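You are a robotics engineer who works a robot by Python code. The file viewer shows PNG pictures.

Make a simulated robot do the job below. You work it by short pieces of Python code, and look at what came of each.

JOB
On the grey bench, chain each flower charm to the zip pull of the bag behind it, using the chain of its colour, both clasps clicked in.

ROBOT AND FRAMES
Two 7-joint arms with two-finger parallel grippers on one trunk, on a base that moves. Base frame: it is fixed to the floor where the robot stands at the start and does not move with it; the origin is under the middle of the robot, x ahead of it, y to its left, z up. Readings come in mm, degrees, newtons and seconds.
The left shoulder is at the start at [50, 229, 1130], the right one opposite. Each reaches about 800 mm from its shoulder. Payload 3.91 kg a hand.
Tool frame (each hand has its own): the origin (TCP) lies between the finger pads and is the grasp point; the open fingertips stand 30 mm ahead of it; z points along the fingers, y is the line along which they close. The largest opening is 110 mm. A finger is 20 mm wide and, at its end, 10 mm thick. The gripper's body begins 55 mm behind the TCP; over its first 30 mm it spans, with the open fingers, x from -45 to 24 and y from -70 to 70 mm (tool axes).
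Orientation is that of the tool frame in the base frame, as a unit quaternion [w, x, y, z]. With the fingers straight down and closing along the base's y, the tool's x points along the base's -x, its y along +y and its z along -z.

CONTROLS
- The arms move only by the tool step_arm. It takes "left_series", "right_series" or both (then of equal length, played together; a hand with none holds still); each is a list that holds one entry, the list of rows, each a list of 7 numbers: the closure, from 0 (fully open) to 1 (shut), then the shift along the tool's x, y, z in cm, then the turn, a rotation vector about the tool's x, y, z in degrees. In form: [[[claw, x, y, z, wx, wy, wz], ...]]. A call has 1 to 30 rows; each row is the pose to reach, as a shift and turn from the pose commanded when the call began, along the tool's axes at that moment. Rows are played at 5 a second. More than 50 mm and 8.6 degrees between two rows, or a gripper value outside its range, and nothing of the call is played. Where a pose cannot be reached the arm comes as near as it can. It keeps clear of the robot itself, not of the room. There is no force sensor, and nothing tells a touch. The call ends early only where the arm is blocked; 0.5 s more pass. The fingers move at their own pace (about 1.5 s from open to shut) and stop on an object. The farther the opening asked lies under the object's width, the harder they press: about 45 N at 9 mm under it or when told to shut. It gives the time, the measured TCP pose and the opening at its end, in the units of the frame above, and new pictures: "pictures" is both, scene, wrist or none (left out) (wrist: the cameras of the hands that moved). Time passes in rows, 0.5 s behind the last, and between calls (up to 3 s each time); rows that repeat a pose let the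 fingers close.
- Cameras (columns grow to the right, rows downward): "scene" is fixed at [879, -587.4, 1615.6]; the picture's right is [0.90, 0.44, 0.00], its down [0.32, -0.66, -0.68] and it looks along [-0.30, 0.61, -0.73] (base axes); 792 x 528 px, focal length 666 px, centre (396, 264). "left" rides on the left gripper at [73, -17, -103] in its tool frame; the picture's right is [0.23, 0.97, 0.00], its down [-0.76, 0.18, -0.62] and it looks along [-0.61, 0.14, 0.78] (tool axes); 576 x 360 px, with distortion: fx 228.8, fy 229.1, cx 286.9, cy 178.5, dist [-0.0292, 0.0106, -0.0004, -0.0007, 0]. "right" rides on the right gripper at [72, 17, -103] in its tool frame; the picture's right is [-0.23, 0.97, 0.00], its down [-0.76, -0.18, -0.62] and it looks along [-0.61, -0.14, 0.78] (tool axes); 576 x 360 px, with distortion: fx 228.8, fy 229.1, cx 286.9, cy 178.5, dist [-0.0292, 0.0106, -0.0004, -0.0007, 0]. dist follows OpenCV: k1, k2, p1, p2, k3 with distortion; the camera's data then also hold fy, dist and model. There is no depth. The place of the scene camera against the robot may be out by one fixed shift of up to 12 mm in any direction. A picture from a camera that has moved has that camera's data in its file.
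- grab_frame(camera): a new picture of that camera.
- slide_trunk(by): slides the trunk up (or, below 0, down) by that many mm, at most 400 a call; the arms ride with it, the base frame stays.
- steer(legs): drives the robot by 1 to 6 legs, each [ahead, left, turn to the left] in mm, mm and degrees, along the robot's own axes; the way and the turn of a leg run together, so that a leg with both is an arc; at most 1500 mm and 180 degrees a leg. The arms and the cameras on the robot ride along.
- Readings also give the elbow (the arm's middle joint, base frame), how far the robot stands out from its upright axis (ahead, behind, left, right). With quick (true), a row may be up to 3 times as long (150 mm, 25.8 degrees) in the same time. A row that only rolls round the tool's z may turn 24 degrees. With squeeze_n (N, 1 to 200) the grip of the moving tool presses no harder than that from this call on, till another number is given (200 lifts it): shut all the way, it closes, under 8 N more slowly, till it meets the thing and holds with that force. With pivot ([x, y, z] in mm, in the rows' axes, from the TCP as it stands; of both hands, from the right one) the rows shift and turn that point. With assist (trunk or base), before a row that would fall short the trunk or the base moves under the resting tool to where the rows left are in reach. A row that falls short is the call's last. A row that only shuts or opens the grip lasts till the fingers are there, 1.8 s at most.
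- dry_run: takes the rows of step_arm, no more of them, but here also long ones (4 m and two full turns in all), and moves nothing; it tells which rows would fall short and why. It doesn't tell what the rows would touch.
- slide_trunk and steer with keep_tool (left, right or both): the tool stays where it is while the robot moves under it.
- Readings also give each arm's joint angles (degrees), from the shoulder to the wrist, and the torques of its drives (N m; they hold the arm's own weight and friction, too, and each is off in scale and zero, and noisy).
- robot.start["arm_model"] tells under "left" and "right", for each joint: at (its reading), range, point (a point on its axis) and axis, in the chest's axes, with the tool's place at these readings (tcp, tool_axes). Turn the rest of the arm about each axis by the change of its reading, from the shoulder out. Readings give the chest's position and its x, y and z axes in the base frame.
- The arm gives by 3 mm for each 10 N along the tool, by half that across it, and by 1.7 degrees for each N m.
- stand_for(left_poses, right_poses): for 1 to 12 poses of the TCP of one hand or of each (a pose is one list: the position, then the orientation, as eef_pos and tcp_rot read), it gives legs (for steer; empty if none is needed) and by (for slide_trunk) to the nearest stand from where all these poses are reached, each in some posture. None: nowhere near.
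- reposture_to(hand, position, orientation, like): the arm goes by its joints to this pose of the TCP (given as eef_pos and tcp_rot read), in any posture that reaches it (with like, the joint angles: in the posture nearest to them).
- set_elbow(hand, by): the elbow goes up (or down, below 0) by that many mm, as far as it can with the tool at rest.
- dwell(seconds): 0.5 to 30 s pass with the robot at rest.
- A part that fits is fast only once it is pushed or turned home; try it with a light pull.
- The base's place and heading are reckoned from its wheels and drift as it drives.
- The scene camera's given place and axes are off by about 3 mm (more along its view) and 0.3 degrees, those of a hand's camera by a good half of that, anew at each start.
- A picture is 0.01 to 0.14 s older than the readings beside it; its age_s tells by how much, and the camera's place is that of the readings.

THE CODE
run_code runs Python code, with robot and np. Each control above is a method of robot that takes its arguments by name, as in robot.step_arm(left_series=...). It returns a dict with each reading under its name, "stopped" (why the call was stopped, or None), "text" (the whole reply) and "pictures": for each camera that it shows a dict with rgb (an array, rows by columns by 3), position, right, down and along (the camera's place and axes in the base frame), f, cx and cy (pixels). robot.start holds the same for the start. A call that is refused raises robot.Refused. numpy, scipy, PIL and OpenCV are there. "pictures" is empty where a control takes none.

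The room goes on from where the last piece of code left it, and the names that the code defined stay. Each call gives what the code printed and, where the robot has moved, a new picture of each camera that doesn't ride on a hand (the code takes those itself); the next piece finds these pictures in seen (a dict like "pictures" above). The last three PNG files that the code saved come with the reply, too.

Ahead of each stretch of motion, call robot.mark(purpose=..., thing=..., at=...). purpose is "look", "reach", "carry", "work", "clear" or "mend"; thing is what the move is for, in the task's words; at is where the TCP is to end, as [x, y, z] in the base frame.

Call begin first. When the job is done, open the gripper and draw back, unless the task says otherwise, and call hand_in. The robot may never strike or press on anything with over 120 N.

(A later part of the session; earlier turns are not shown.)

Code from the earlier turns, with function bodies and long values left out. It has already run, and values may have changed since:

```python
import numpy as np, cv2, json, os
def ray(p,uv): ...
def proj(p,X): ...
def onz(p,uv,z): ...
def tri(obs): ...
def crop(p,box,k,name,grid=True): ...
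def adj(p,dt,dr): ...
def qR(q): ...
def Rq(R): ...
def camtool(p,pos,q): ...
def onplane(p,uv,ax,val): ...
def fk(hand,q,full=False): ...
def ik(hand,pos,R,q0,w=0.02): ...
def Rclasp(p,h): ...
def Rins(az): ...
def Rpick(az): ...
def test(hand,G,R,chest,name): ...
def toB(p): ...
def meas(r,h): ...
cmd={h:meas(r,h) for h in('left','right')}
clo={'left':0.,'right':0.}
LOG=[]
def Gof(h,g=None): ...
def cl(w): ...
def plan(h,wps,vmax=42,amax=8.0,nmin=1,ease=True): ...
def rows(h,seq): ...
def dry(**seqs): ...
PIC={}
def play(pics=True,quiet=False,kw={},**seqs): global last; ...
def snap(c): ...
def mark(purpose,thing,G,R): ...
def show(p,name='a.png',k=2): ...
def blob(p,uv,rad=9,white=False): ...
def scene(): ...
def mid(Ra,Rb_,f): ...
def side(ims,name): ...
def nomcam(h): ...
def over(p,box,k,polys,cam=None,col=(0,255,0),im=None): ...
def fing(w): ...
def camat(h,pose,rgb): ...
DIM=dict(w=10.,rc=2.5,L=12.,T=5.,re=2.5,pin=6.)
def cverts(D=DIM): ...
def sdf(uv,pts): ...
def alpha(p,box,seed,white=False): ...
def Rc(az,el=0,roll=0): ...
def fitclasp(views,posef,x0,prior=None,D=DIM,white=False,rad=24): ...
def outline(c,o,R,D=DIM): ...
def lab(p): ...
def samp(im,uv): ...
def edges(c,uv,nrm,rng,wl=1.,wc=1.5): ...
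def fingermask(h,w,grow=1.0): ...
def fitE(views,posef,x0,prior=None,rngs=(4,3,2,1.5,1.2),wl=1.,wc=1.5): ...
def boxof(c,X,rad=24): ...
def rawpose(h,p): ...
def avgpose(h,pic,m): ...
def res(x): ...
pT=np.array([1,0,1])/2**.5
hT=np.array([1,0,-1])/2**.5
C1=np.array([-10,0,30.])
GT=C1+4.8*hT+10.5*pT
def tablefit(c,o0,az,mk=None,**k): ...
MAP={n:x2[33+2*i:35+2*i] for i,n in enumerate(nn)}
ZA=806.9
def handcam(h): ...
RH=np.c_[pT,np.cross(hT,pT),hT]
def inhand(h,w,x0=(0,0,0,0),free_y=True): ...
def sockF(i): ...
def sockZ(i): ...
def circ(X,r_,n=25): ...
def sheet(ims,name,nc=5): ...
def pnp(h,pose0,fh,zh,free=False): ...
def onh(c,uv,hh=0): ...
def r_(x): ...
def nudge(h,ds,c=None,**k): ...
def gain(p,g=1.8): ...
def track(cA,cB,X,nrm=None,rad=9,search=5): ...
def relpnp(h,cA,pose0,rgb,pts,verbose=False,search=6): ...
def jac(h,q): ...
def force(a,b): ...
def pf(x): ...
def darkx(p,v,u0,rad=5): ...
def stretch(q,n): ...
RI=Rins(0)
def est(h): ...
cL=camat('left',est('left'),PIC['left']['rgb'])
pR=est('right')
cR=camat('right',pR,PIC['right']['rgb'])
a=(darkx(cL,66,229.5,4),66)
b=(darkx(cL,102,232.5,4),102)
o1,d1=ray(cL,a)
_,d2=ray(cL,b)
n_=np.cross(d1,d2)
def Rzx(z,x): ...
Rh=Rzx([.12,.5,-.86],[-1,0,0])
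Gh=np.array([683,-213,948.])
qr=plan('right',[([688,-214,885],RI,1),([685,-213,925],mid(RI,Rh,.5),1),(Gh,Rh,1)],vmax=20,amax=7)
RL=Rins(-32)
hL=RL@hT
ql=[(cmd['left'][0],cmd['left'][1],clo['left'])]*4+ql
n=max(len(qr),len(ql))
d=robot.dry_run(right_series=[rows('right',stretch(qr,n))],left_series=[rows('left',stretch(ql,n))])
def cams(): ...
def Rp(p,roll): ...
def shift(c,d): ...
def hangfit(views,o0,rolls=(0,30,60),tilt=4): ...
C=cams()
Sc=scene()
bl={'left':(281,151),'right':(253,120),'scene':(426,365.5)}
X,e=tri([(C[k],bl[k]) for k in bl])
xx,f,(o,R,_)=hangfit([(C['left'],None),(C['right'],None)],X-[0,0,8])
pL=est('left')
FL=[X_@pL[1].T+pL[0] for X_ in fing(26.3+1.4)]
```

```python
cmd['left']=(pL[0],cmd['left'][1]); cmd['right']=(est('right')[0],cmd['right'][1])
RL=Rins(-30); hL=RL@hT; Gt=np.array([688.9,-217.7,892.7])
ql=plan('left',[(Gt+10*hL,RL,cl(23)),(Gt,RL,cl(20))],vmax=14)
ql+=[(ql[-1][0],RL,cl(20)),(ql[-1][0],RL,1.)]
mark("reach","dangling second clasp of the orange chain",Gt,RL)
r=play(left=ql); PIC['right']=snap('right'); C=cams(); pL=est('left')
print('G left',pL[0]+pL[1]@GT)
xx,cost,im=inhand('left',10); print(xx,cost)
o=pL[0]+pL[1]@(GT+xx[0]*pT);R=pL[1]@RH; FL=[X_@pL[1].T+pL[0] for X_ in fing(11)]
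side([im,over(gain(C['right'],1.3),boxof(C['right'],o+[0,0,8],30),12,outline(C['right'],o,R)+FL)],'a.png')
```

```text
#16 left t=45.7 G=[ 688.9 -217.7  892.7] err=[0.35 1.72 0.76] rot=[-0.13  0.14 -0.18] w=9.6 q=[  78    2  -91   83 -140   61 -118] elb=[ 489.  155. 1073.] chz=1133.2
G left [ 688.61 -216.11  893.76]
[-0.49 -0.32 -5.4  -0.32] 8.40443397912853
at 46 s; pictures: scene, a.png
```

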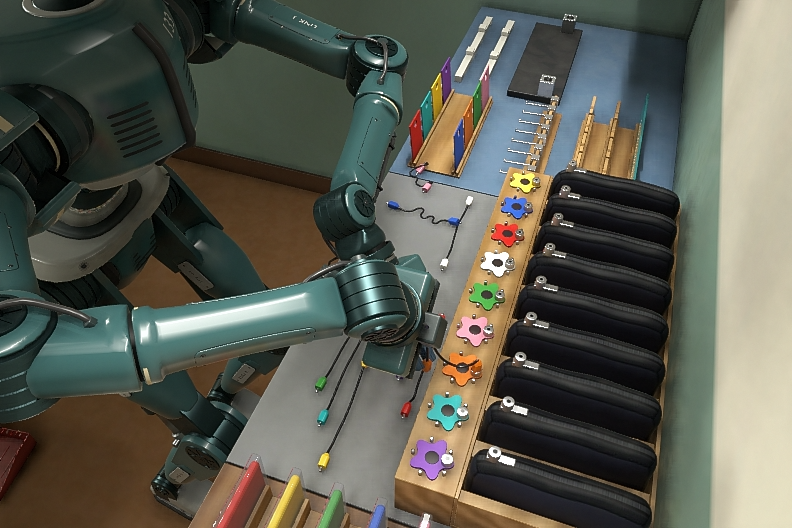

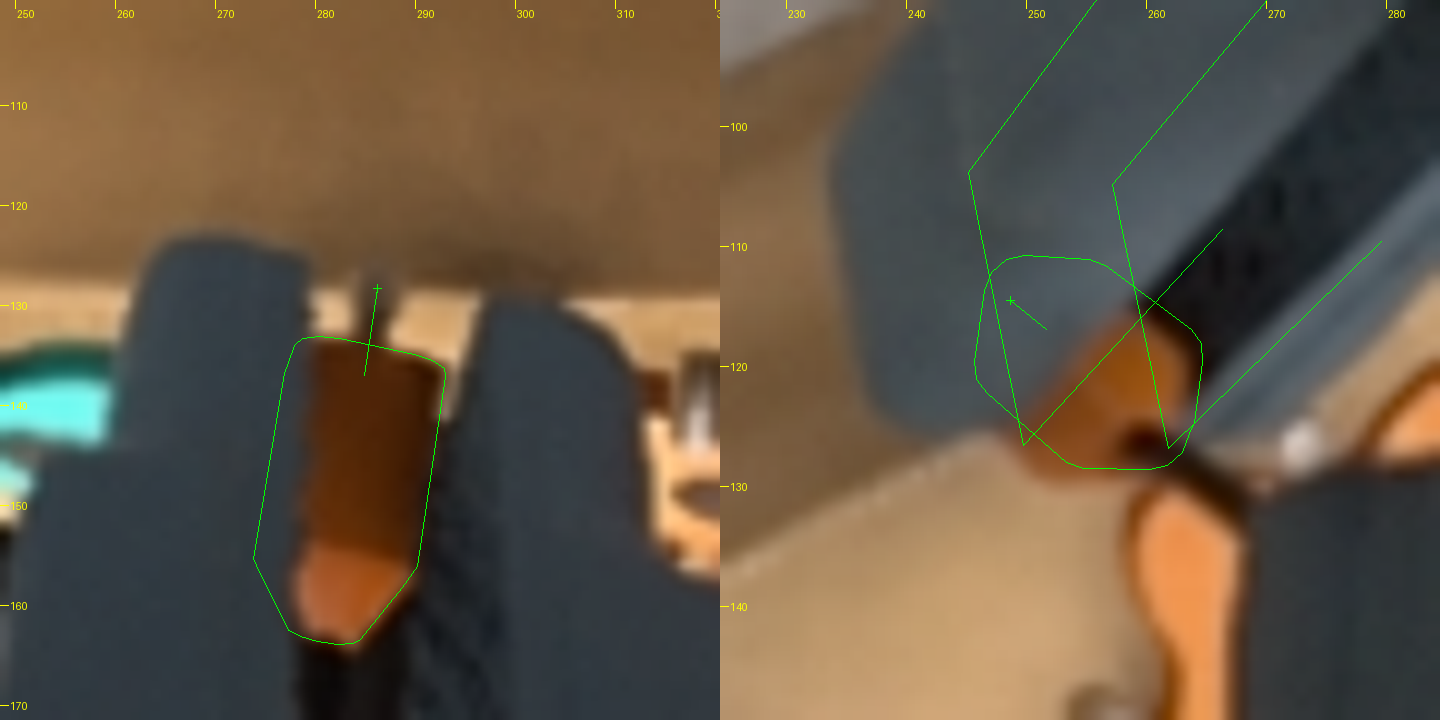

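```python
mark("clear","orange chain",[720,-345,965],Rh)
r=nudge('right',[[0,0,0]],c=cl(20),pics=False,quiet=True)
S=sockZ(6); RL=Rins(-25); hL=RL@hT
qr=plan('right',[(Gh+[0,-10,22],Rh,cl(20)),([700,-280,985],Rh,cl(24)),([720,-345,970],Rh,cl(26))],vmax=28)
Gt=S+[0,0,17]+1.5*hL
ql=plan('left',[([700,-219,925],Rins(-29),1),([745,-223,962],Rins(-27),1),(Gt+[0,-17,3],RL,1),(Gt,RL,1)],vmax=20)
ql=[(cmd['left'][0],cmd['left'][1],1.)]*3+ql
n=max(len(qr),len(ql)); print(len(qr),len(ql))
d=robot.dry_run(right_series=[rows('right',stretch(qr,n))],left_series=[rows('left',stretch(ql,n))]); print(d['text'])
if 'every row is in reach' in d['text']:
    mark("carry","second orange clasp to the zip pull",S,RL)
    r=play(right=qr,left=ql); show(PIC['left'],'b.png'); C=cams(); Sc=scene()
    side([over(gain(C['left'],1.3),boxof(C['left'],S+[0,0,10],32),8,[circ(S,6)]),over(gain(C['right'],1.3),boxof(C['right'],S+[0,0,10],24),10,[circ(S,6)]),over(Sc,boxof(Sc,S+[0,0,10],24),10,[circ(S,6)])],'a.png')
```

```text
7 13
every row is in reach
#18 right t=49.6 G=[ 720. -345.  970.] err=[-0.41 -0.38  0.41] rot=[0.26 0.15 0.03] w=26.0 q=[  99   48 -100   64  -55   76 -167] elb=[ 398. -513. 1160.] chz=1130.4
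#19 left t=49.6 G=[ 798.36 -198.63  964.7 ] err=[ 0.4  -0.2   1.06] rot=[-0.2   0.03  0.09] w=9.6 q=[  87   -4  -85   56 -125   57 -136] elb=[ 491.  120. 1115.] chz=1130.4
at 50 s; pictures: scene, b.png, a.png
```

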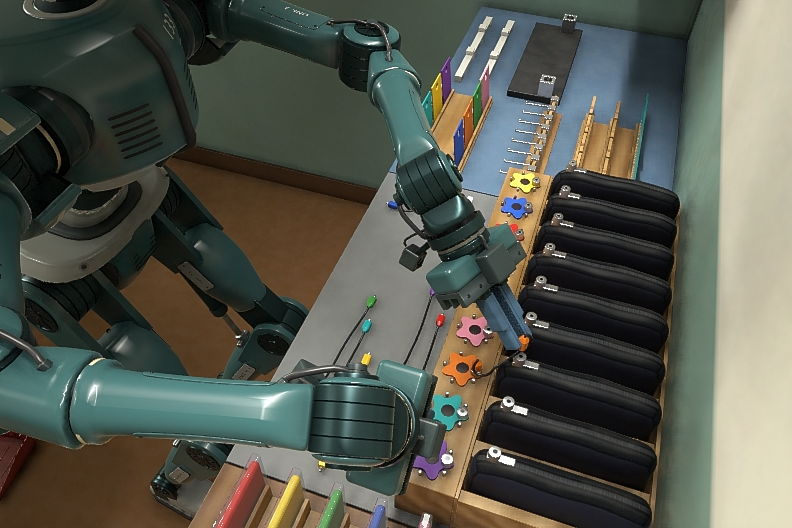

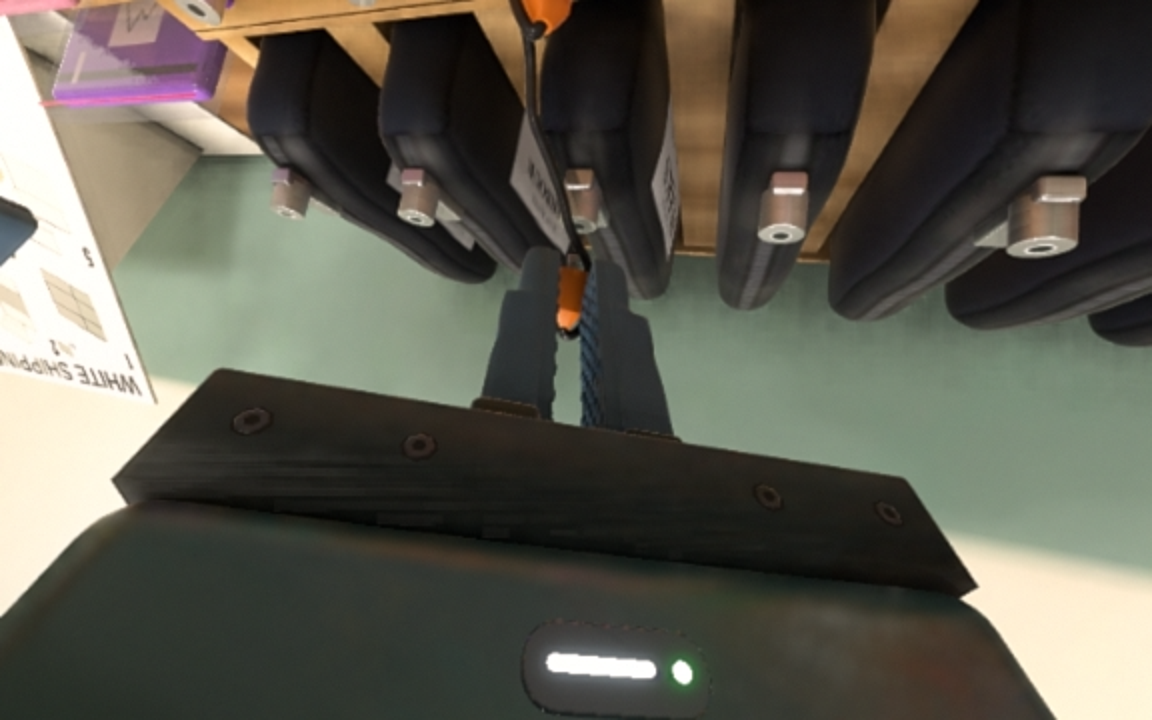

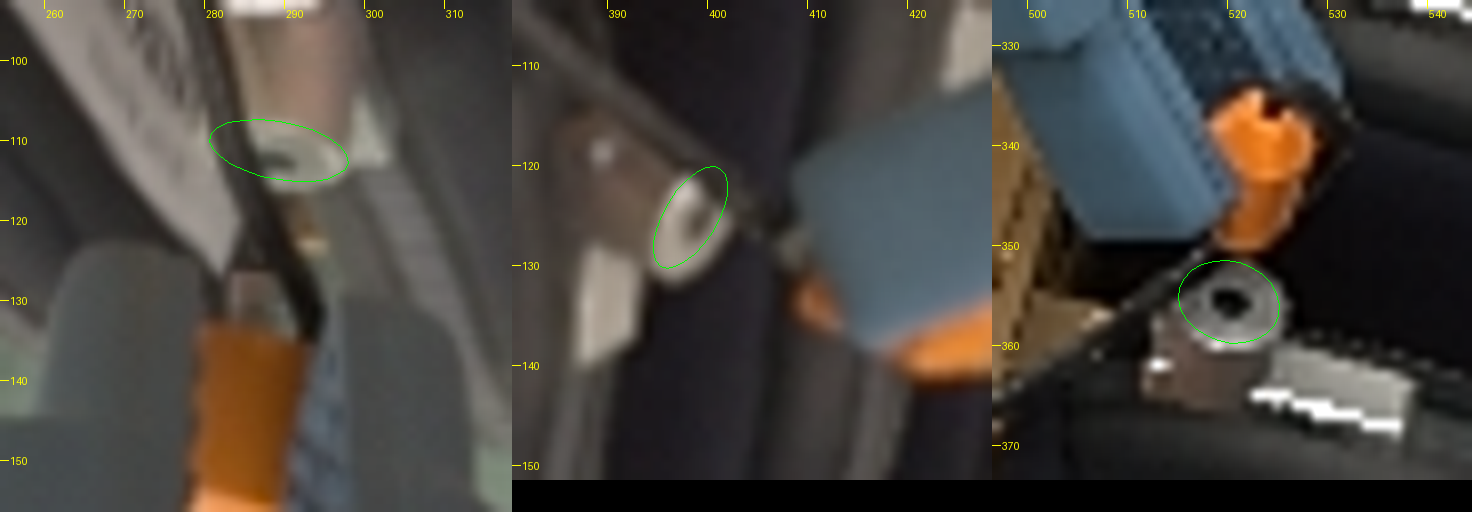

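```python
Hh,e=tri([(C['left'],(288.9,112.6)),(C['right'],(398.7,126))]); print(Hh,e,S)
Bb,e=tri([(C['left'],(286,129.5)),(C['right'],(408.3,128.3))]); print(Bb,e); pL=est('left')
print('ball in hand',RH.T@(pL[1].T@(Bb-pL[0])-GT),'ball-hole',Bb-Hh,'G',pL[0]+pL[1]@GT)
side([crop(gain(C['right'],1.6),(330,50,430,150),7,None),crop(gain(Sc,1.4),(465,325,540,385),10,None)],'a.png')
for az in(0,8,15):
    q=plan('left',[([806,-188,959],Rins(az),1)],vmax=10); print(az,robot.dry_run(left_series=[rows('left',q)])['text'][:300])
```

```text
[ 800.15 -199.58  948.42] [0.1, 0.1] [ 799.72 -199.26  947.7 ]
[ 798.32 -199.14  960.78] [0.4, 0.4]
ball in hand [5.01 0.64 0.2 ] ball-hole [-1.83  0.43 12.36] G [ 798.76 -198.64  965.78]
0 every row is in reach
8 every row is in reach
15 left hand would fall short: row 6, 7 (row 6: joint 2 at its end (1 is at the shoulder); short by 2.0 mm and 4.0 degrees; no clear posture reaches the last pose from here; it does with the base 100.0 mm ahead and 0.0 to the left; it does with the tool turned by [-20.0, -8.0, -21.0] degrees about the
at 50 s; pictures: scene, a.png
```

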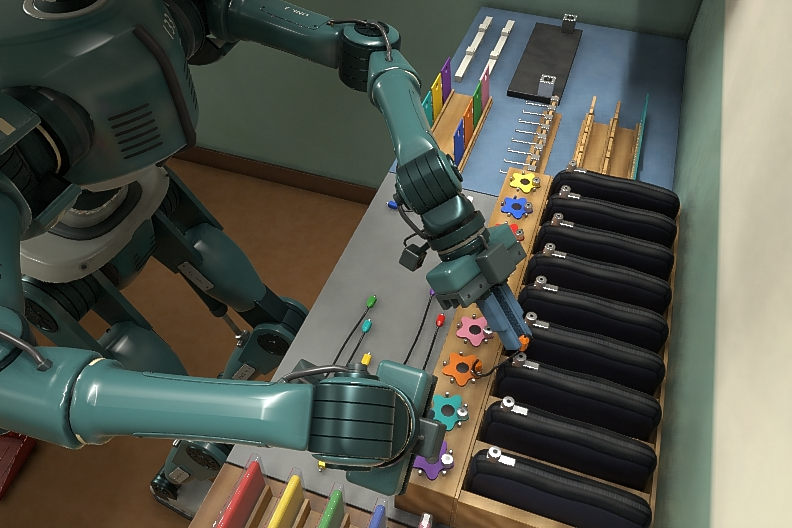

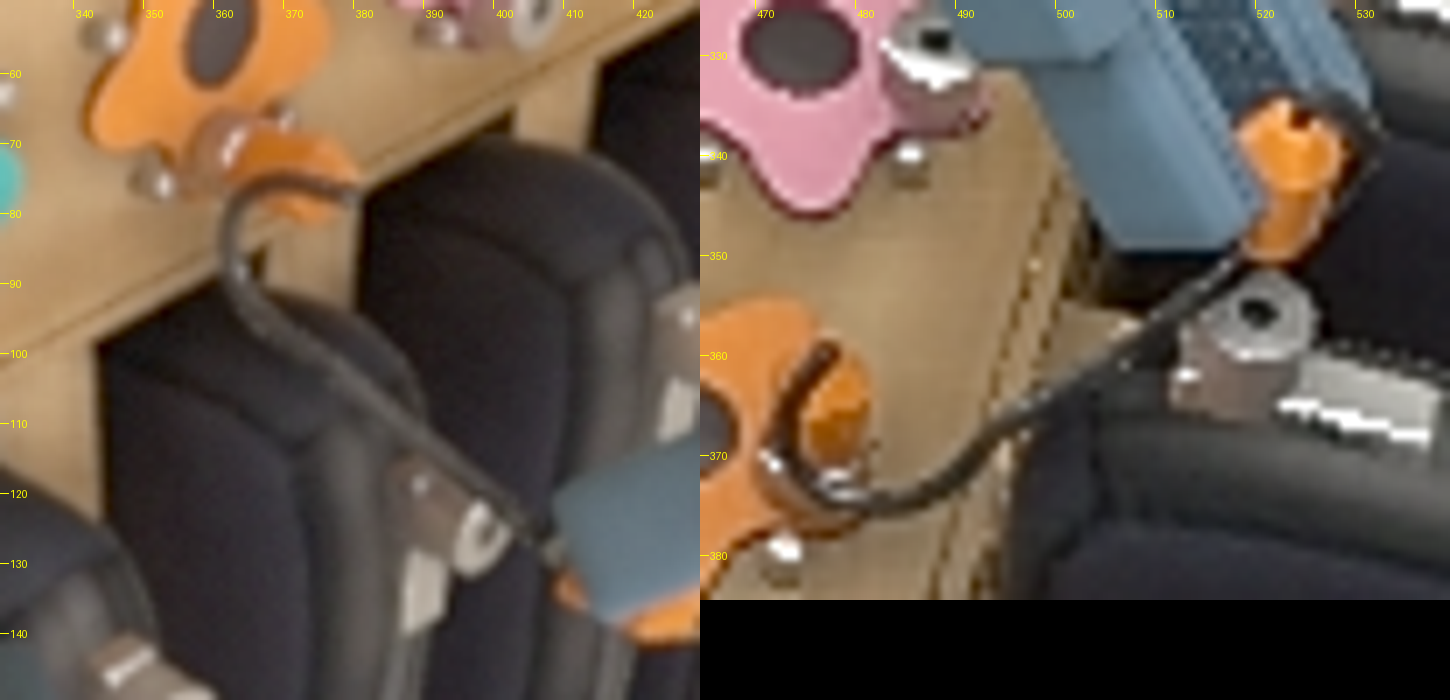

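```python
RL=Rins(3); Gt=np.array([800.2,-199.2,957.5])
ql=plan('left',[([800,-184,964],Rins(-14),1),([806,-183,958.5],Rins(0),1),([806,-196,957.5],RL,1),(Gt,RL,1)],vmax=7,amax=6)
d=robot.dry_run(left_series=[rows('left',ql)]); print(len(ql),d['text'])
def look3(h,S,rad=26,k=9):
    global C,Sc
    for a in('left','right'):
        if a!=h: PIC[a]=snap(a)
    C=cams(); Sc=scene(); o='right' if h=='left' else 'left'
    side([over(gain(C[h],1.5),boxof(C[h],S+[0,0,4],rad),k,[circ(S,6)]),over(gain(C[o],1.5),boxof(C[o],S+[0,0,4],rad),k,[circ(S,6)]),over(gain(Sc,1.3),boxof(Sc,S+[0,0,4],rad),k,[circ(S,6)])],'a.png')
if 'every row is in reach' in d['text']:
    mark("mend","orange chain off the zip socket's rim",Gt,RL)
    r=play(left=ql); look3('left',Hh)
```

```text
9 every row is in reach
#20 left t=51.7 G=[ 800.2 -199.2  957.5] err=[-0.79  0.43  1.66] rot=[-0.22  0.06  0.08] w=9.6 q=[  88  -20  -89   38 -134   70 -111] elb=[ 466.   38. 1122.] chz=1130.4
at 52 s; pictures: scene, a.png
```

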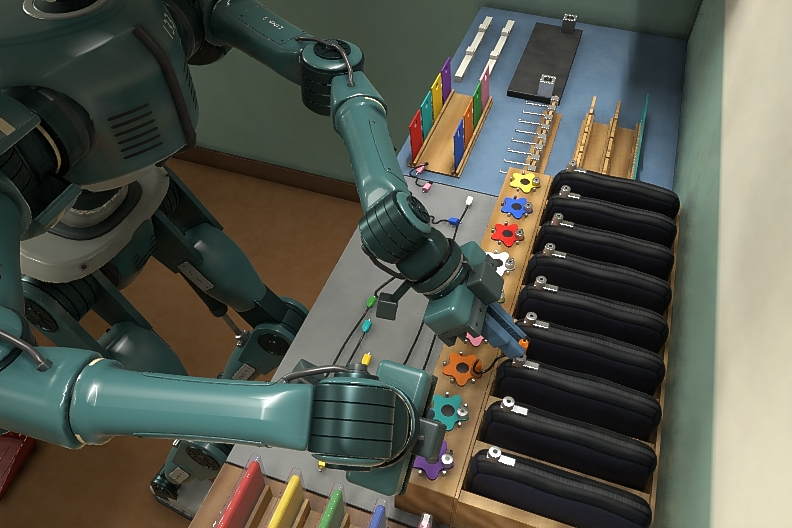

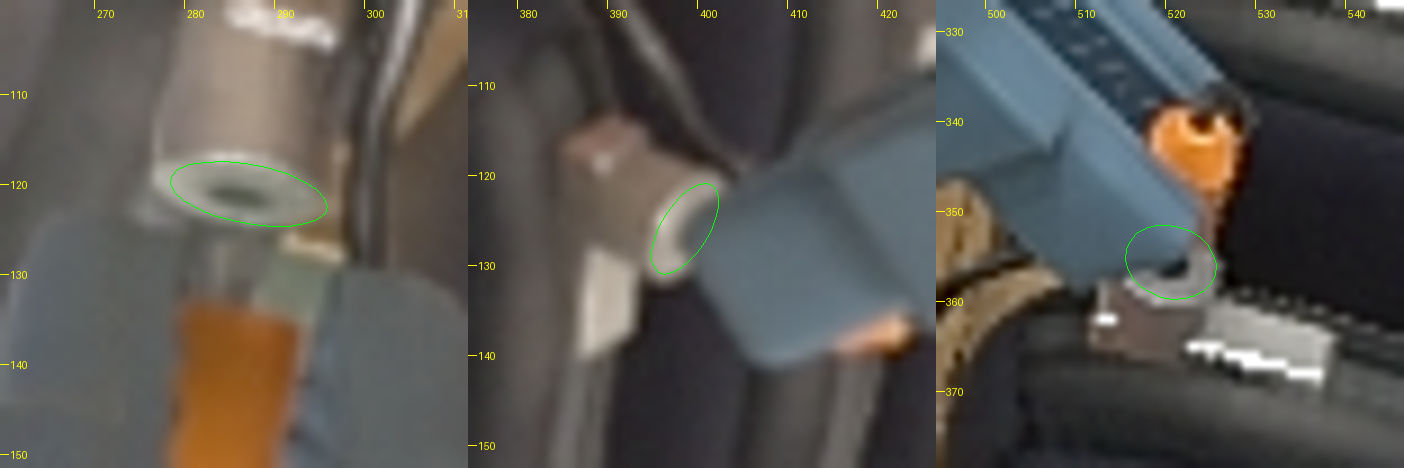

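```python
pL=est('left'); print(pL[0]+pL[1]@GT)
mark("work","press the orange clasp into the zip pull",Hh,RL)
dx=[.6,-.2]
r=nudge('left',[dx+[z] for z in(-2,-5,-8,-12,-16,-20,-22)]); print(force(-2,-1)); look3('left',Hh); pL=est('left'); print(pL[0]+pL[1]@GT-Hh)
```

```text
[ 799.69 -198.96  959.1 ]
#21 left t=53.4 G=[ 800.8 -199.4  935.5] err=[-1.09  0.59 12.46] rot=[-0.25 -1.58 -0.28] w=9.6 q=[  87  -20  -91   38 -136   68 -109] elb=[ 467.   40. 1112.] chz=1130.8
(array([-2.35,  0.3 , 20.66]), array([-2.91, -1.05, -0.34,  0.93, -0.37,  0.09,  0.05]))
[ 0.36  0.56 -0.31]
at 54 s; pictures: scene, a.png
```

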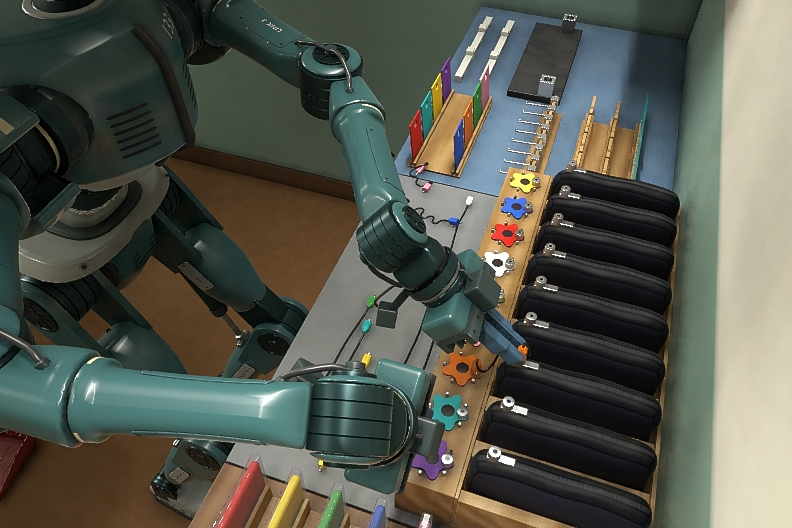

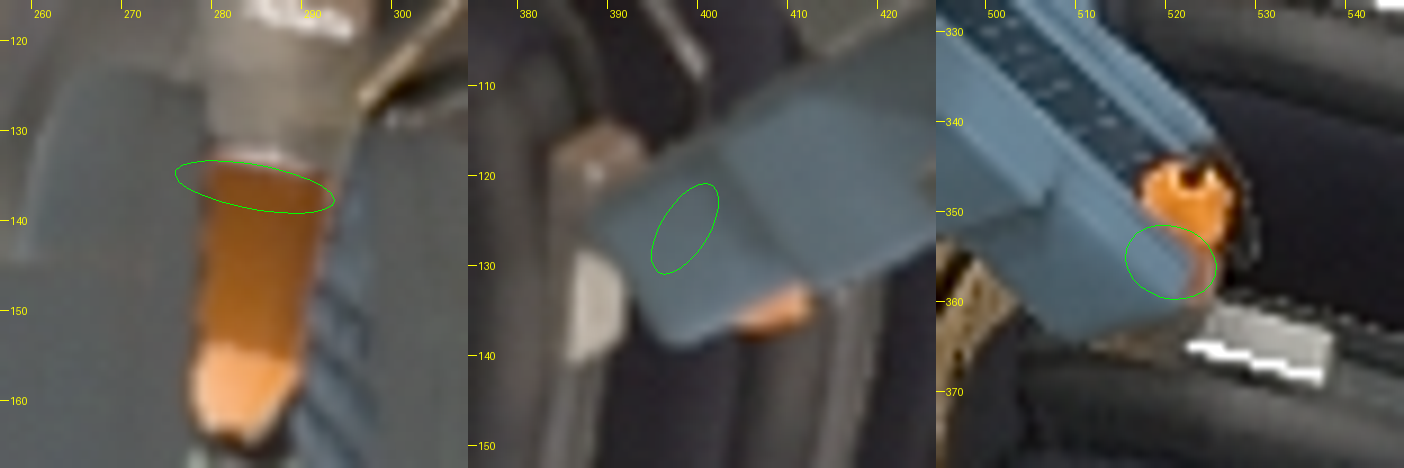

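```python
mark("work","light pull on the orange clasp in the zip pull",Hh+[0,0,3],RL)
r=nudge('left',[[0,0,7],[0,0,12],[0,0,15]]); print(force(-3,-1)); look3('left',Hh); pL=est('left'); print(pL[0]+pL[1]@GT-Hh)
```

```text
#22 left t=55.2 G=[ 800.8 -199.4  950.5] err=[-1.3   1.42  2.06] rot=[-0.24  0.17 -0.17] w=9.6 q=[  87  -20  -90   38 -134   69 -111] elb=[ 465.   37. 1117.] chz=1131.1
(array([ 0.52,  0.2 , -1.39]), array([ 0.24, -0.49, -0.35, -0.33,  0.  ,  0.  , -0.01]))
[-0.4   1.21  3.44]
at 55 s; pictures: scene, a.png
```

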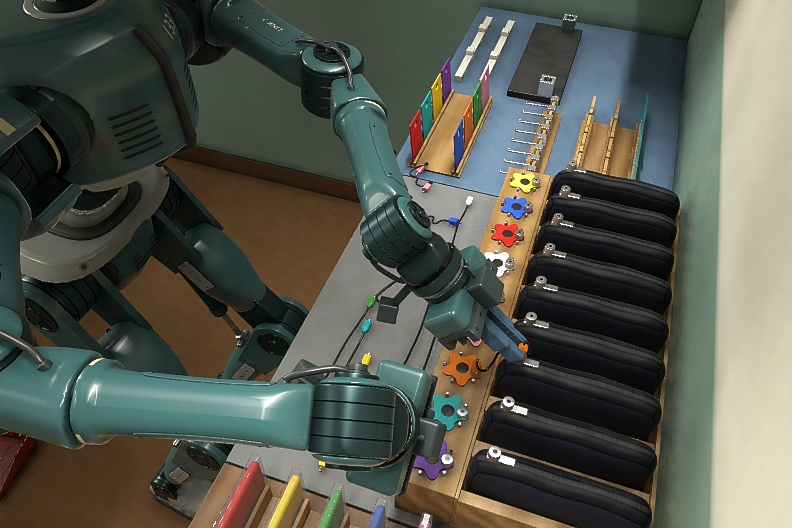

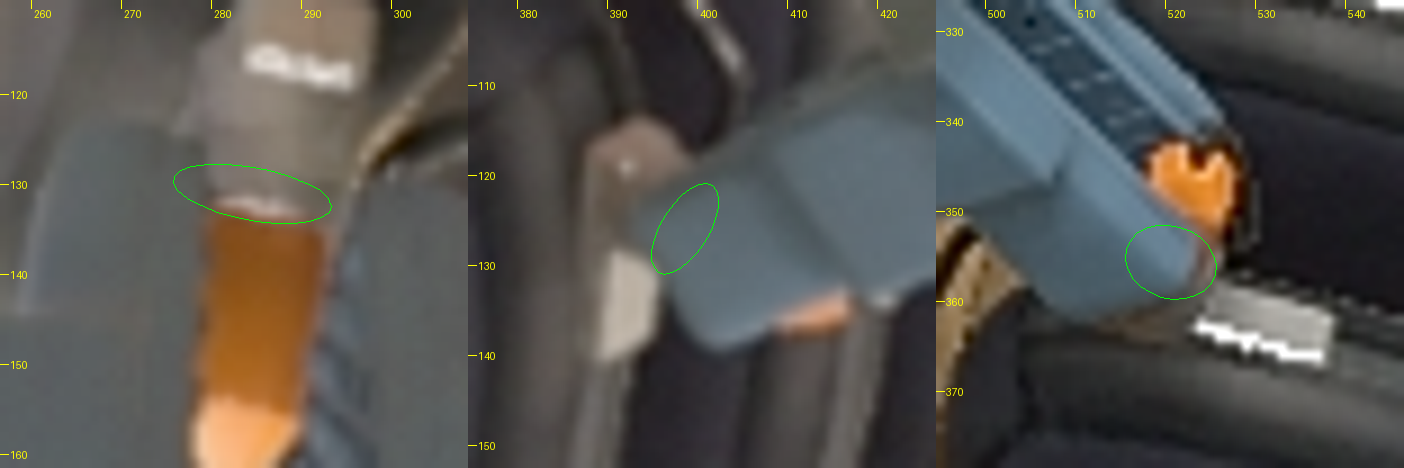

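```python
import itertools
def boxpts(xs,ys,zs,n=4): return np.array(list(itertools.product(np.linspace(*xs,n),np.linspace(*ys,2*n-1),np.linspace(*zs,n))))
def handpts(h):
    sg=1 if h=='right' else -1
    w=np.array([[45*np.cos(a),45*np.sin(a),z] for a in np.radians(np.arange(0,360,30)) for z in(-120,-160,-200,-235)])
    return np.vstack([boxpts((-24,24),(-55,55),(-55,-110)),boxpts((-45,-24),(-22,22),(-55,-110),2),boxpts((60,100),(17*sg-22,17*sg+22),(-90,-130),2),w,boxpts((-10,10),(-20,20),(-50,5),2)])
HP={h:handpts(h) for h in('left','right')}
def hmap(X):
    u,v=X[:,0],X[:,1]; z=np.where(u>468,802.,0); row=(v>-366)&(v<232)
    z=np.where(row&(u>698),np.where(u>706,893,885),z); z=np.where(row&(u>740),925,z); z=np.where(row&(u>775),940,z); z=np.where(row&(u>790)&(u<812),975,z)
    z=np.where((u>468)&(v<-392),930,z); z=np.where((u>495)&(v>280),915,z); return z
def clear(seqs):
    n=max(len(q) for q in seqs.values()); out={}; W={}
    for h in('left','right'):
        q=stretch(list(seqs[h]),n) if h in seqs else [(cmd[h][0],cmd[h][1],0)]*n
        W[h]=[HP[h]@R.T+p for p,R,c in q]
        if h in seqs: m=[(X[:,2]-hmap(X)).min() for X in W[h]]; out[h]=(round(min(m)),int(np.argmin(m)))
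    from scipy.spatial.distance import cdist
    m=[cdist(a,b).min() for a,b in zip(W['left'],W['right'])]; out['hands']=(round(min(m)),int(np.argmin(m)))
    return out
def hold(h,n,c=None): return [(cmd[h][0],cmd[h][1],clo[h] if c is None else c)]*n
def ok(**seqs):
    n=max(len(q) for q in seqs.values()); idx=range(n) if n<=30 else [int(i) for i in np.linspace(0,n-1,30)]
    d=robot.dry_run(**{h+'_series':[rows(h,[stretch(list(q),n)[i] for i in idx])] for h,q in seqs.items()}); c=clear(seqs)
    print({h:len(q) for h,q in seqs.items()},d['text'][:500],c)
    return 'every row is in reach' in d['text'] and all(v[0]>(22 if k=='hands' else 4) for k,v in c.items())
def release(h,dz):
    G=Gof(h)+[0,0,dz];R=cmd[h][1]; return play(**{h:[(G-R@GT,R,1.),(G-R@GT,R,cl(21))]},pics=False,quiet=True)
def front(n,az): return np.r_[MAP[n],ZA]+8*Rc(az)[:,0]
mark("clear","orange clasp in the zip pull",[640,45,935],Rins(-20))
release('left',-3.3)
G=Gof('left');R=cmd['left'][1]
ql=plan('left',[(G-R[:,2]*18+[0,0,6],R,cl(21)),([735,-130,1000],Rins(-8),cl(24)),([640,45,945],Rins(-20),cl(26))],vmax=36)
o=front('greenL',90); Rg=Rpick(90)
qr=hold('right',4)+plan('right',[([640,-260,960],mid(cmd['right'][1],Rg,.45),cl(26)),([562,-100,880],Rg,cl(24)),(o+[0,-6,22],Rg,cl(24))],vmax=36)
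if ok(left=ql,right=qr):
    mark("reach","green chain's clasp",o,Rg)
    r=play(left=ql,right=qr); C=cams()
    o,az,cost=tablefit(C['right'],o,90,fingermask('right',24)); print(o,az,cost)
    side([over(C['right'],boxof(C['right'],o,36),8,outline(C['right'],o,Rc(az))),crop(gain(scene(),1.3),(440,325,545,395),8,None)],'a.png')
```

```text
{'left': 11, 'right': 19} every row is in reach {'left': (52, 0), 'right': (40, 18), 'hands': (81, 0)}
#24 left t=61.0 G=[640.  45. 945.] err=[-0.76 -0.49  0.06] rot=[-0.08  0.16  0.01] w=25.8 q=[  82   49  -87  125 -135   67 -116] elb=[ 396.  386. 1105.] chz=1131.4
#25 right t=61.0 G=[555.79 -68.74 828.9 ] err=[ 0.34  1.3  -1.68] rot=[ 0.17 -0.    0.01] w=24.5 q=[  93   36 -122  104  -53   23  -55] elb=[ 445. -462. 1137.] chz=1131.4
[557.92 -62.44 806.9 ] 85.15674335893797 2.038167249478713
at 61 s; pictures: scene, a.png
```

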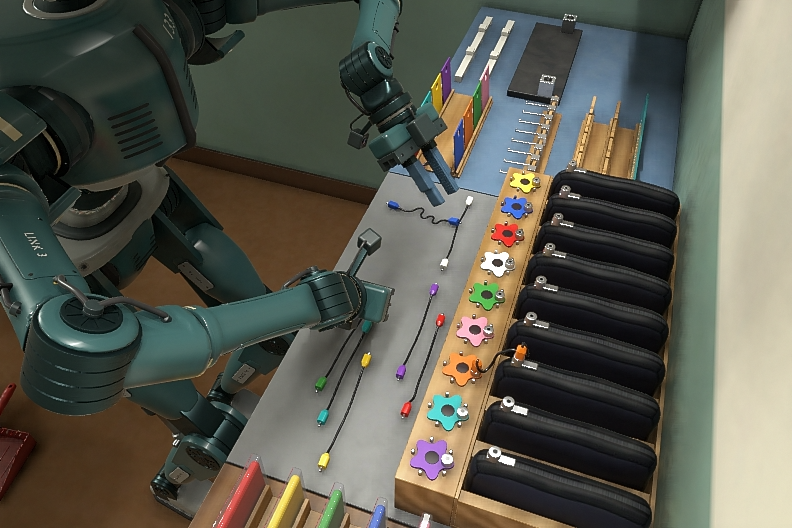

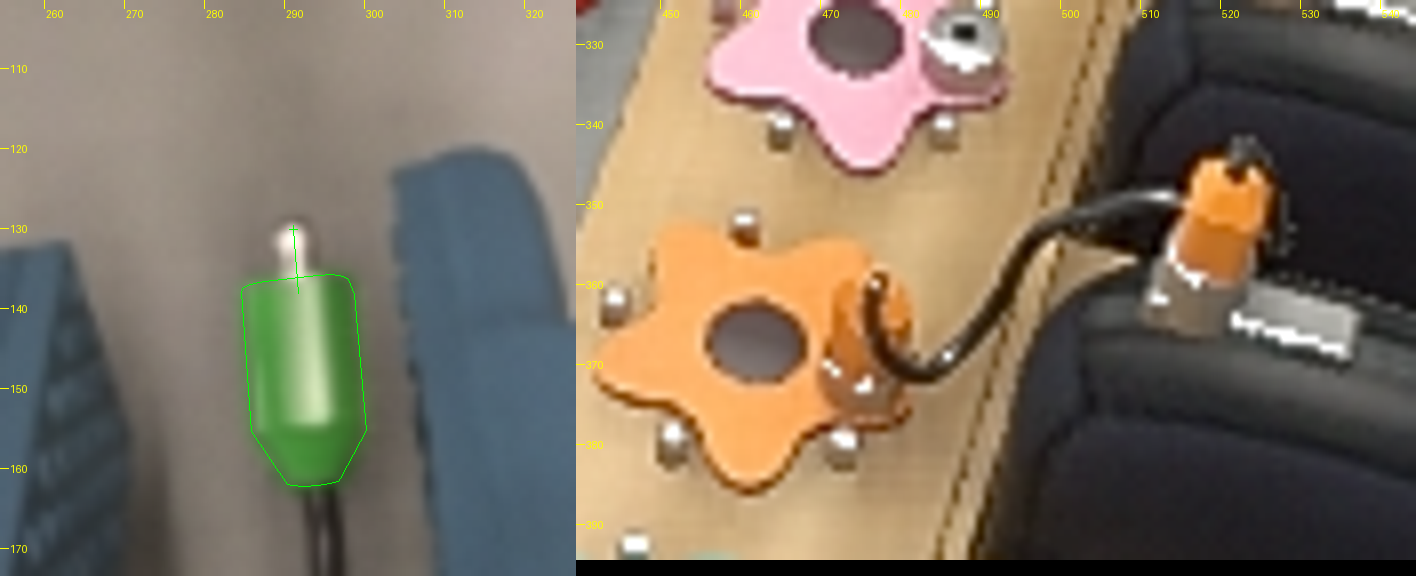

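```python
def sync(h,g=.8):
    p,R=est(h); p0,R0_=cmd[h]; G=(p0+R0_@GT)*(1-g)+(p+R@GT)*g; Rn=mid(R0_,R,.5); cmd[h]=(G-Rn@GT,Rn)
def tablegrip(h,o,az,w=21,dz=0):
    sync(h); R=Rpick(az); o=np.array(o)+[0,0,dz]
    q=plan(h,[(o+[0,0,7],R,cl(w)),(o,R,cl(w))],vmax=10); q+=[(q[-1][0],R,1.)]
    r=play(**{h:q}); xx,cost,im=inhand(h,10); print('in hand',xx,cost); return xx,im
xx,im=tablegrip('right',o,85.3); im.save('a.png')
IH={'right':xx}
```

```text
#26 right t=62.8 G=[557.92 -62.44 806.9 ] err=[-0.52 -0.36  1.72] rot=[ 0.25 -0.14 -0.09] w=9.6 q=[  94   33 -127  104  -55   14  -49] elb=[ 451. -449. 1135.] chz=1131.4
in hand [-0.54 -0.04  0.33  0.19] 2.5917922239316944
at 63 s; pictures: scene, a.png
```

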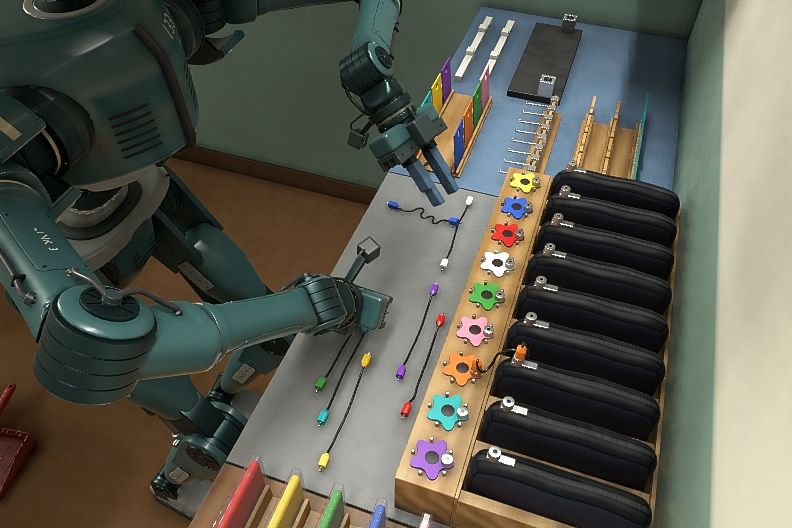

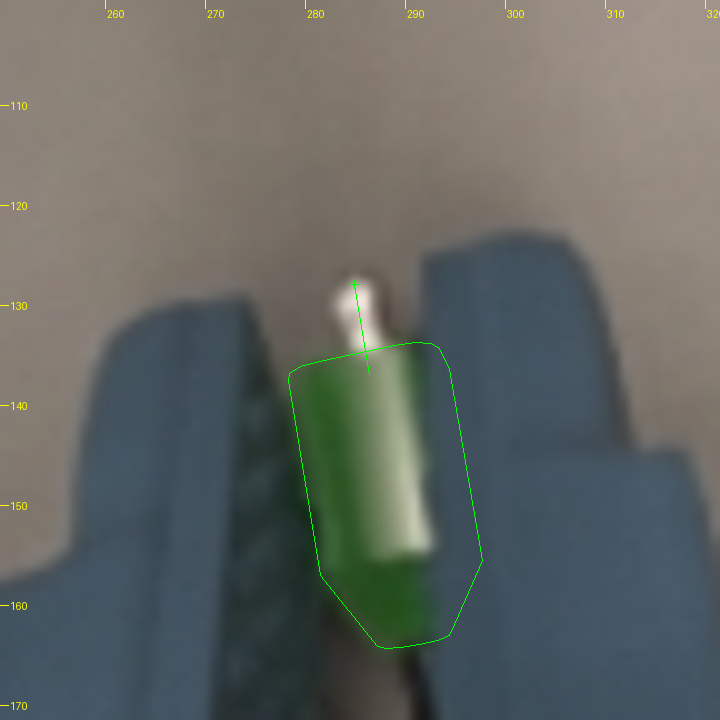

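```python
print(force(-2,-1), est('right')[0]-cmd['right'][0])
G0=Gof('right'); Rg=cmd['right'][1]; RA=Rpick(70); GA=np.array([655,-55,1060.])
qr=plan('right',[(G0+[-1,-4,22],Rg,1),([547,-115,905],Rg,1),([556,-130,990],mid(Rg,RA,.4),1),([620,-80,1050],RA,1),(GA,RA,1)],vmax=30)
qr+=[qr[-1]]
X2=GA-22*Rc(70)[:,0]+[0,0,-162]; RB=Rins(-20)
ql=plan('left',[([622,-20,915],RB,cl(26)),(X2+36*(RB@hT),RB,cl(26))],vmax=26)
ql=hold('left',len(qr)-len(ql)+1)+ql
def hanglook(col_guess,white=False):
    global C,Sc
    C=cams(); Sc=scene(); C['scene']=Sc
    side([over(gain(C[k],1.3),boxof(C[k],col_guess,r_),s_,[col_guess[None]]) for k,r_,s_ in(('left',40,6),('right',40,6),('scene',30,8))],'a.png')
if ok(left=ql,right=qr):
    mark("carry","green chain, lifted so its second clasp dangles",GA,RA)
    r=play(left=ql,right=qr); hanglook(X2+[0,0,8])
```

```text
(array([-0.92, -0.17,  1.26]), array([-0.7 ,  0.31,  0.25, -0.05,  0.01,  0.01, -0.03])) [-0.17 -0.68  1.96]
{'left': 15, 'right': 14} every row is in reach {'left': (110, 14), 'right': (34, 0), 'hands': (87, 11)}
#27 left t=66.2 G=[613.65 -63.36 898.  ] err=[-2.07 -0.63  0.06] rot=[-0.08  0.16  0.01] w=25.8 q=[  77   28  -91  120 -147   78 -102] elb=[ 455.  289. 1065.] chz=1129.1
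#28 right t=66.2 G=[ 655.  -55. 1060.] err=[-1.29 -0.93  1.12] rot=[ 0.03 -0.12 -0.08] w=9.6 q=[ 124   30 -120   96  -42   35  -27] elb=[ 416. -436. 1279.] chz=1129.1
at 67 s; pictures: scene, a.png
```

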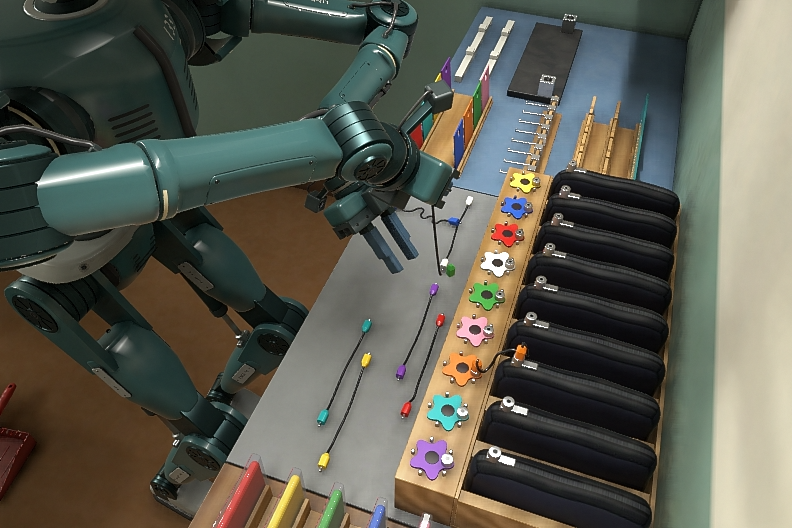

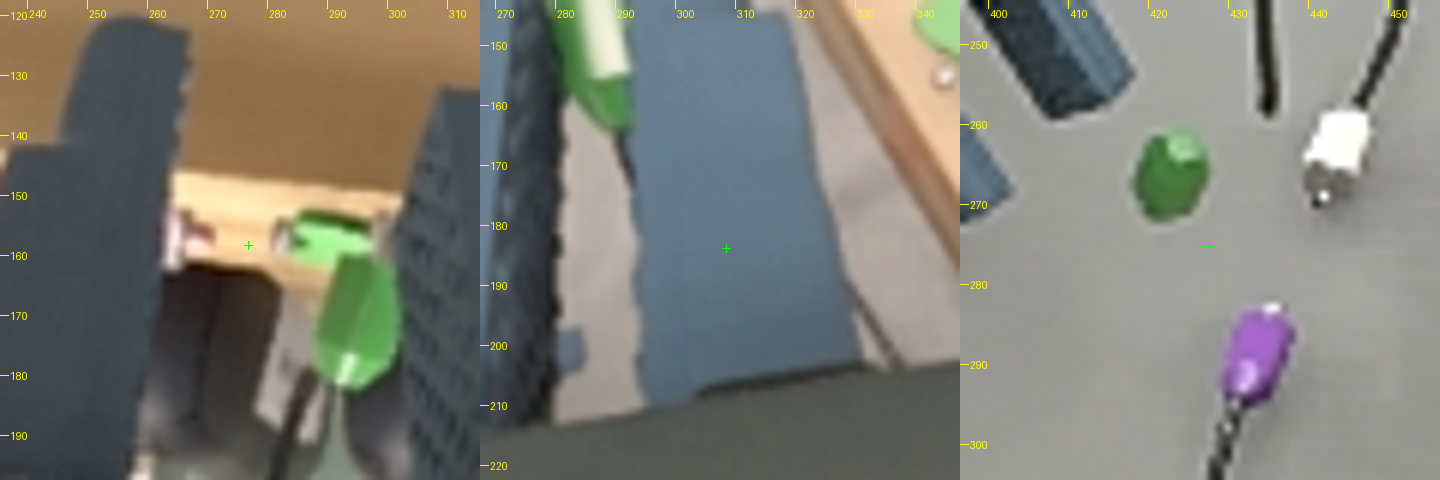

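```python
def findcol(p,hue,box,smin=70,vmin=30):
    x0,y0,x1,y1=[int(v) for v in box]; hsv=cv2.cvtColor(p['rgb'][y0:y1,x0:x1],cv2.COLOR_RGB2HSV).astype(int)
    dh=np.abs((hsv[...,0]-hue+90)%180-90); m=((dh<12)&(hsv[...,1]>smin)&(hsv[...,2]>vmin)).astype(np.uint8)
    n,l,st,ce=cv2.connectedComponentsWithStats(m)
    if n<2: return None
    k=1+st[1:,4].argmax(); return ce[k]+[x0,y0]
for k in range(6):
    rr=robot.grab_frame(camera='scene'); print(rr.get('time_s'),findcol(rr['pictures']['scene'],57,(400,245,470,290)))
```

```text
None [433.92 264.66]
None [425.61 285.87]
None [420.15 268.61]
None [434.32 268.56]
None [424.27 285.33]
None [421.63 265.56]
at 72 s; pictures: none, as the robot has not moved
```

```python
r=robot.dwell(seconds=8); print(r['time_s'])
A=[]
for k in range(10):
    rr=robot.grab_frame(camera='scene'); A.append(findcol(rr['pictures']['scene'],57,(400,245,470,290)))
print(np.array(A).T, rr['text'][:200], rr.keys())
```

```text
83.5
[[426.27 426.31 426.26 426.22 426.26 426.26 426.27 426.26 426.3  426.26]
 [276.72 276.73 276.79 276.82 276.79 276.79 276.8  276.88 276.88 276.88]] taken dict_keys(['stopped', 'text', 'taken', 'pictures'])
at 83 s; pictures: scene
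```

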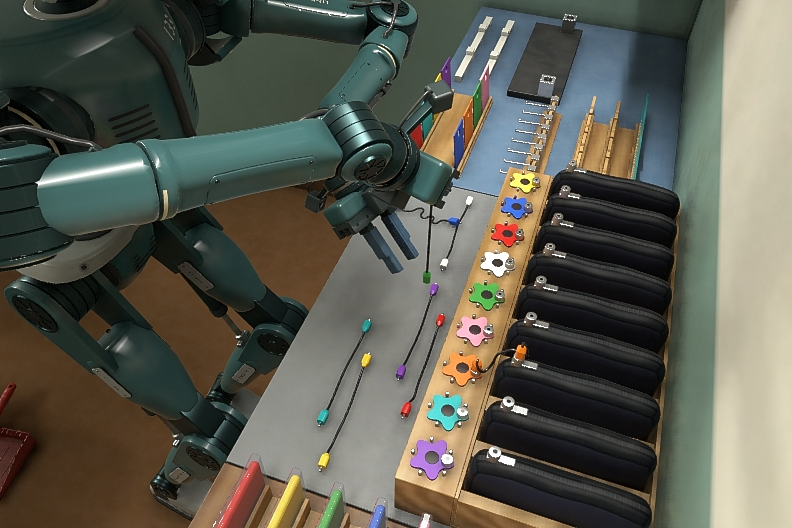

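```python
def hangmeas(B,guess,seedS,seedB=None,**k):
    global C,Sc
    PIC[B]=snap(B); C=cams(); Sc=scene()
    if seedB is None:
        X=onz(Sc,seedS,guess[2]); seedB=blob(C[B],proj(C[B],X),16)
    X,e=tri([(C[B],seedB),(Sc,seedS)]); print('centre',X,e)
    xx,f,(o,R,_)=hangfit([(C[B],None),(Sc,None)],X-[0,0,8],**k); print('fit',xx,f.cost)
    side([over(gain(C[B],1.3),boxof(C[B],X),9,outline(C[B],o,R)),over(Sc,boxof(Sc,X,12),18,outline(Sc,o,R))],'a.png')
    return xx
xx=hangmeas('left',X2+[0,0,8],(426.3,276.8))
```

```text
centre [646.49 -76.95 905.41] [1.2, 1.2]
fit [646.29 -78.16 897.59   2.04   2.92  12.23] 19.902821828793737
at 83 s; pictures: a.png
```

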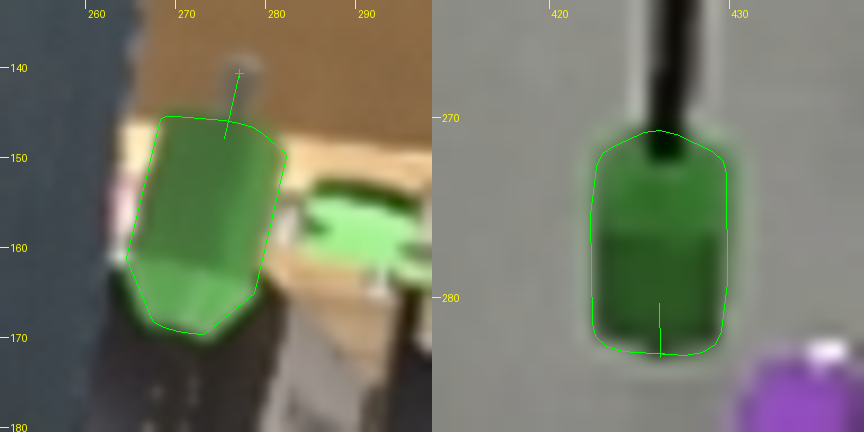

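```python
def hanggrip(B,xx,az,thing):
    sync(B); R=Rins(az); hL=R@hT; Gt=np.array(xx[:3])-.4*hL-np.array([np.tan(np.radians(xx[3])),np.tan(np.radians(xx[4])),0])*6
    q=plan(B,[(Gt+16*hL,mid(cmd[B][1],R,.8),cl(24)),(Gt,R,cl(21))],vmax=14); q+=[(q[-1][0],R,cl(21)),(q[-1][0],R,1.)]
    if not ok(**{B:q}): return None
    mark("reach",thing,Gt,R); play(**{B:q}); x_,cost,im=inhand(B,10); print('in hand',x_,cost); IH[B]=x_
    p,R_=est(B); S_=scene(); o=p+R_@(GT+x_[0]*pT)
    side([im,over(gain(S_,1.3),boxof(S_,o+[0,0,8],18),20,outline(S_,o,R_@RH))],'a.png'); return x_
hanggrip('left',xx,8,"dangling second clasp of the green chain")
```

```text
{'left': 8} every row is in reach {'left': (110, 5), 'hands': (54, 5)}
#29 left t=85.7 G=[646.47 -78.41 897.59] err=[-0.54 -1.17  0.17] rot=[-0.09  0.04 -0.11] w=9.5 q=[  81   10  -94  103 -144   95  -80] elb=[ 484.  198. 1078.] chz=1128.6
in hand [ 0.73 -0.03 -4.64  1.32] 4.934277400903194
at 86 s; pictures: scene, a.png
```

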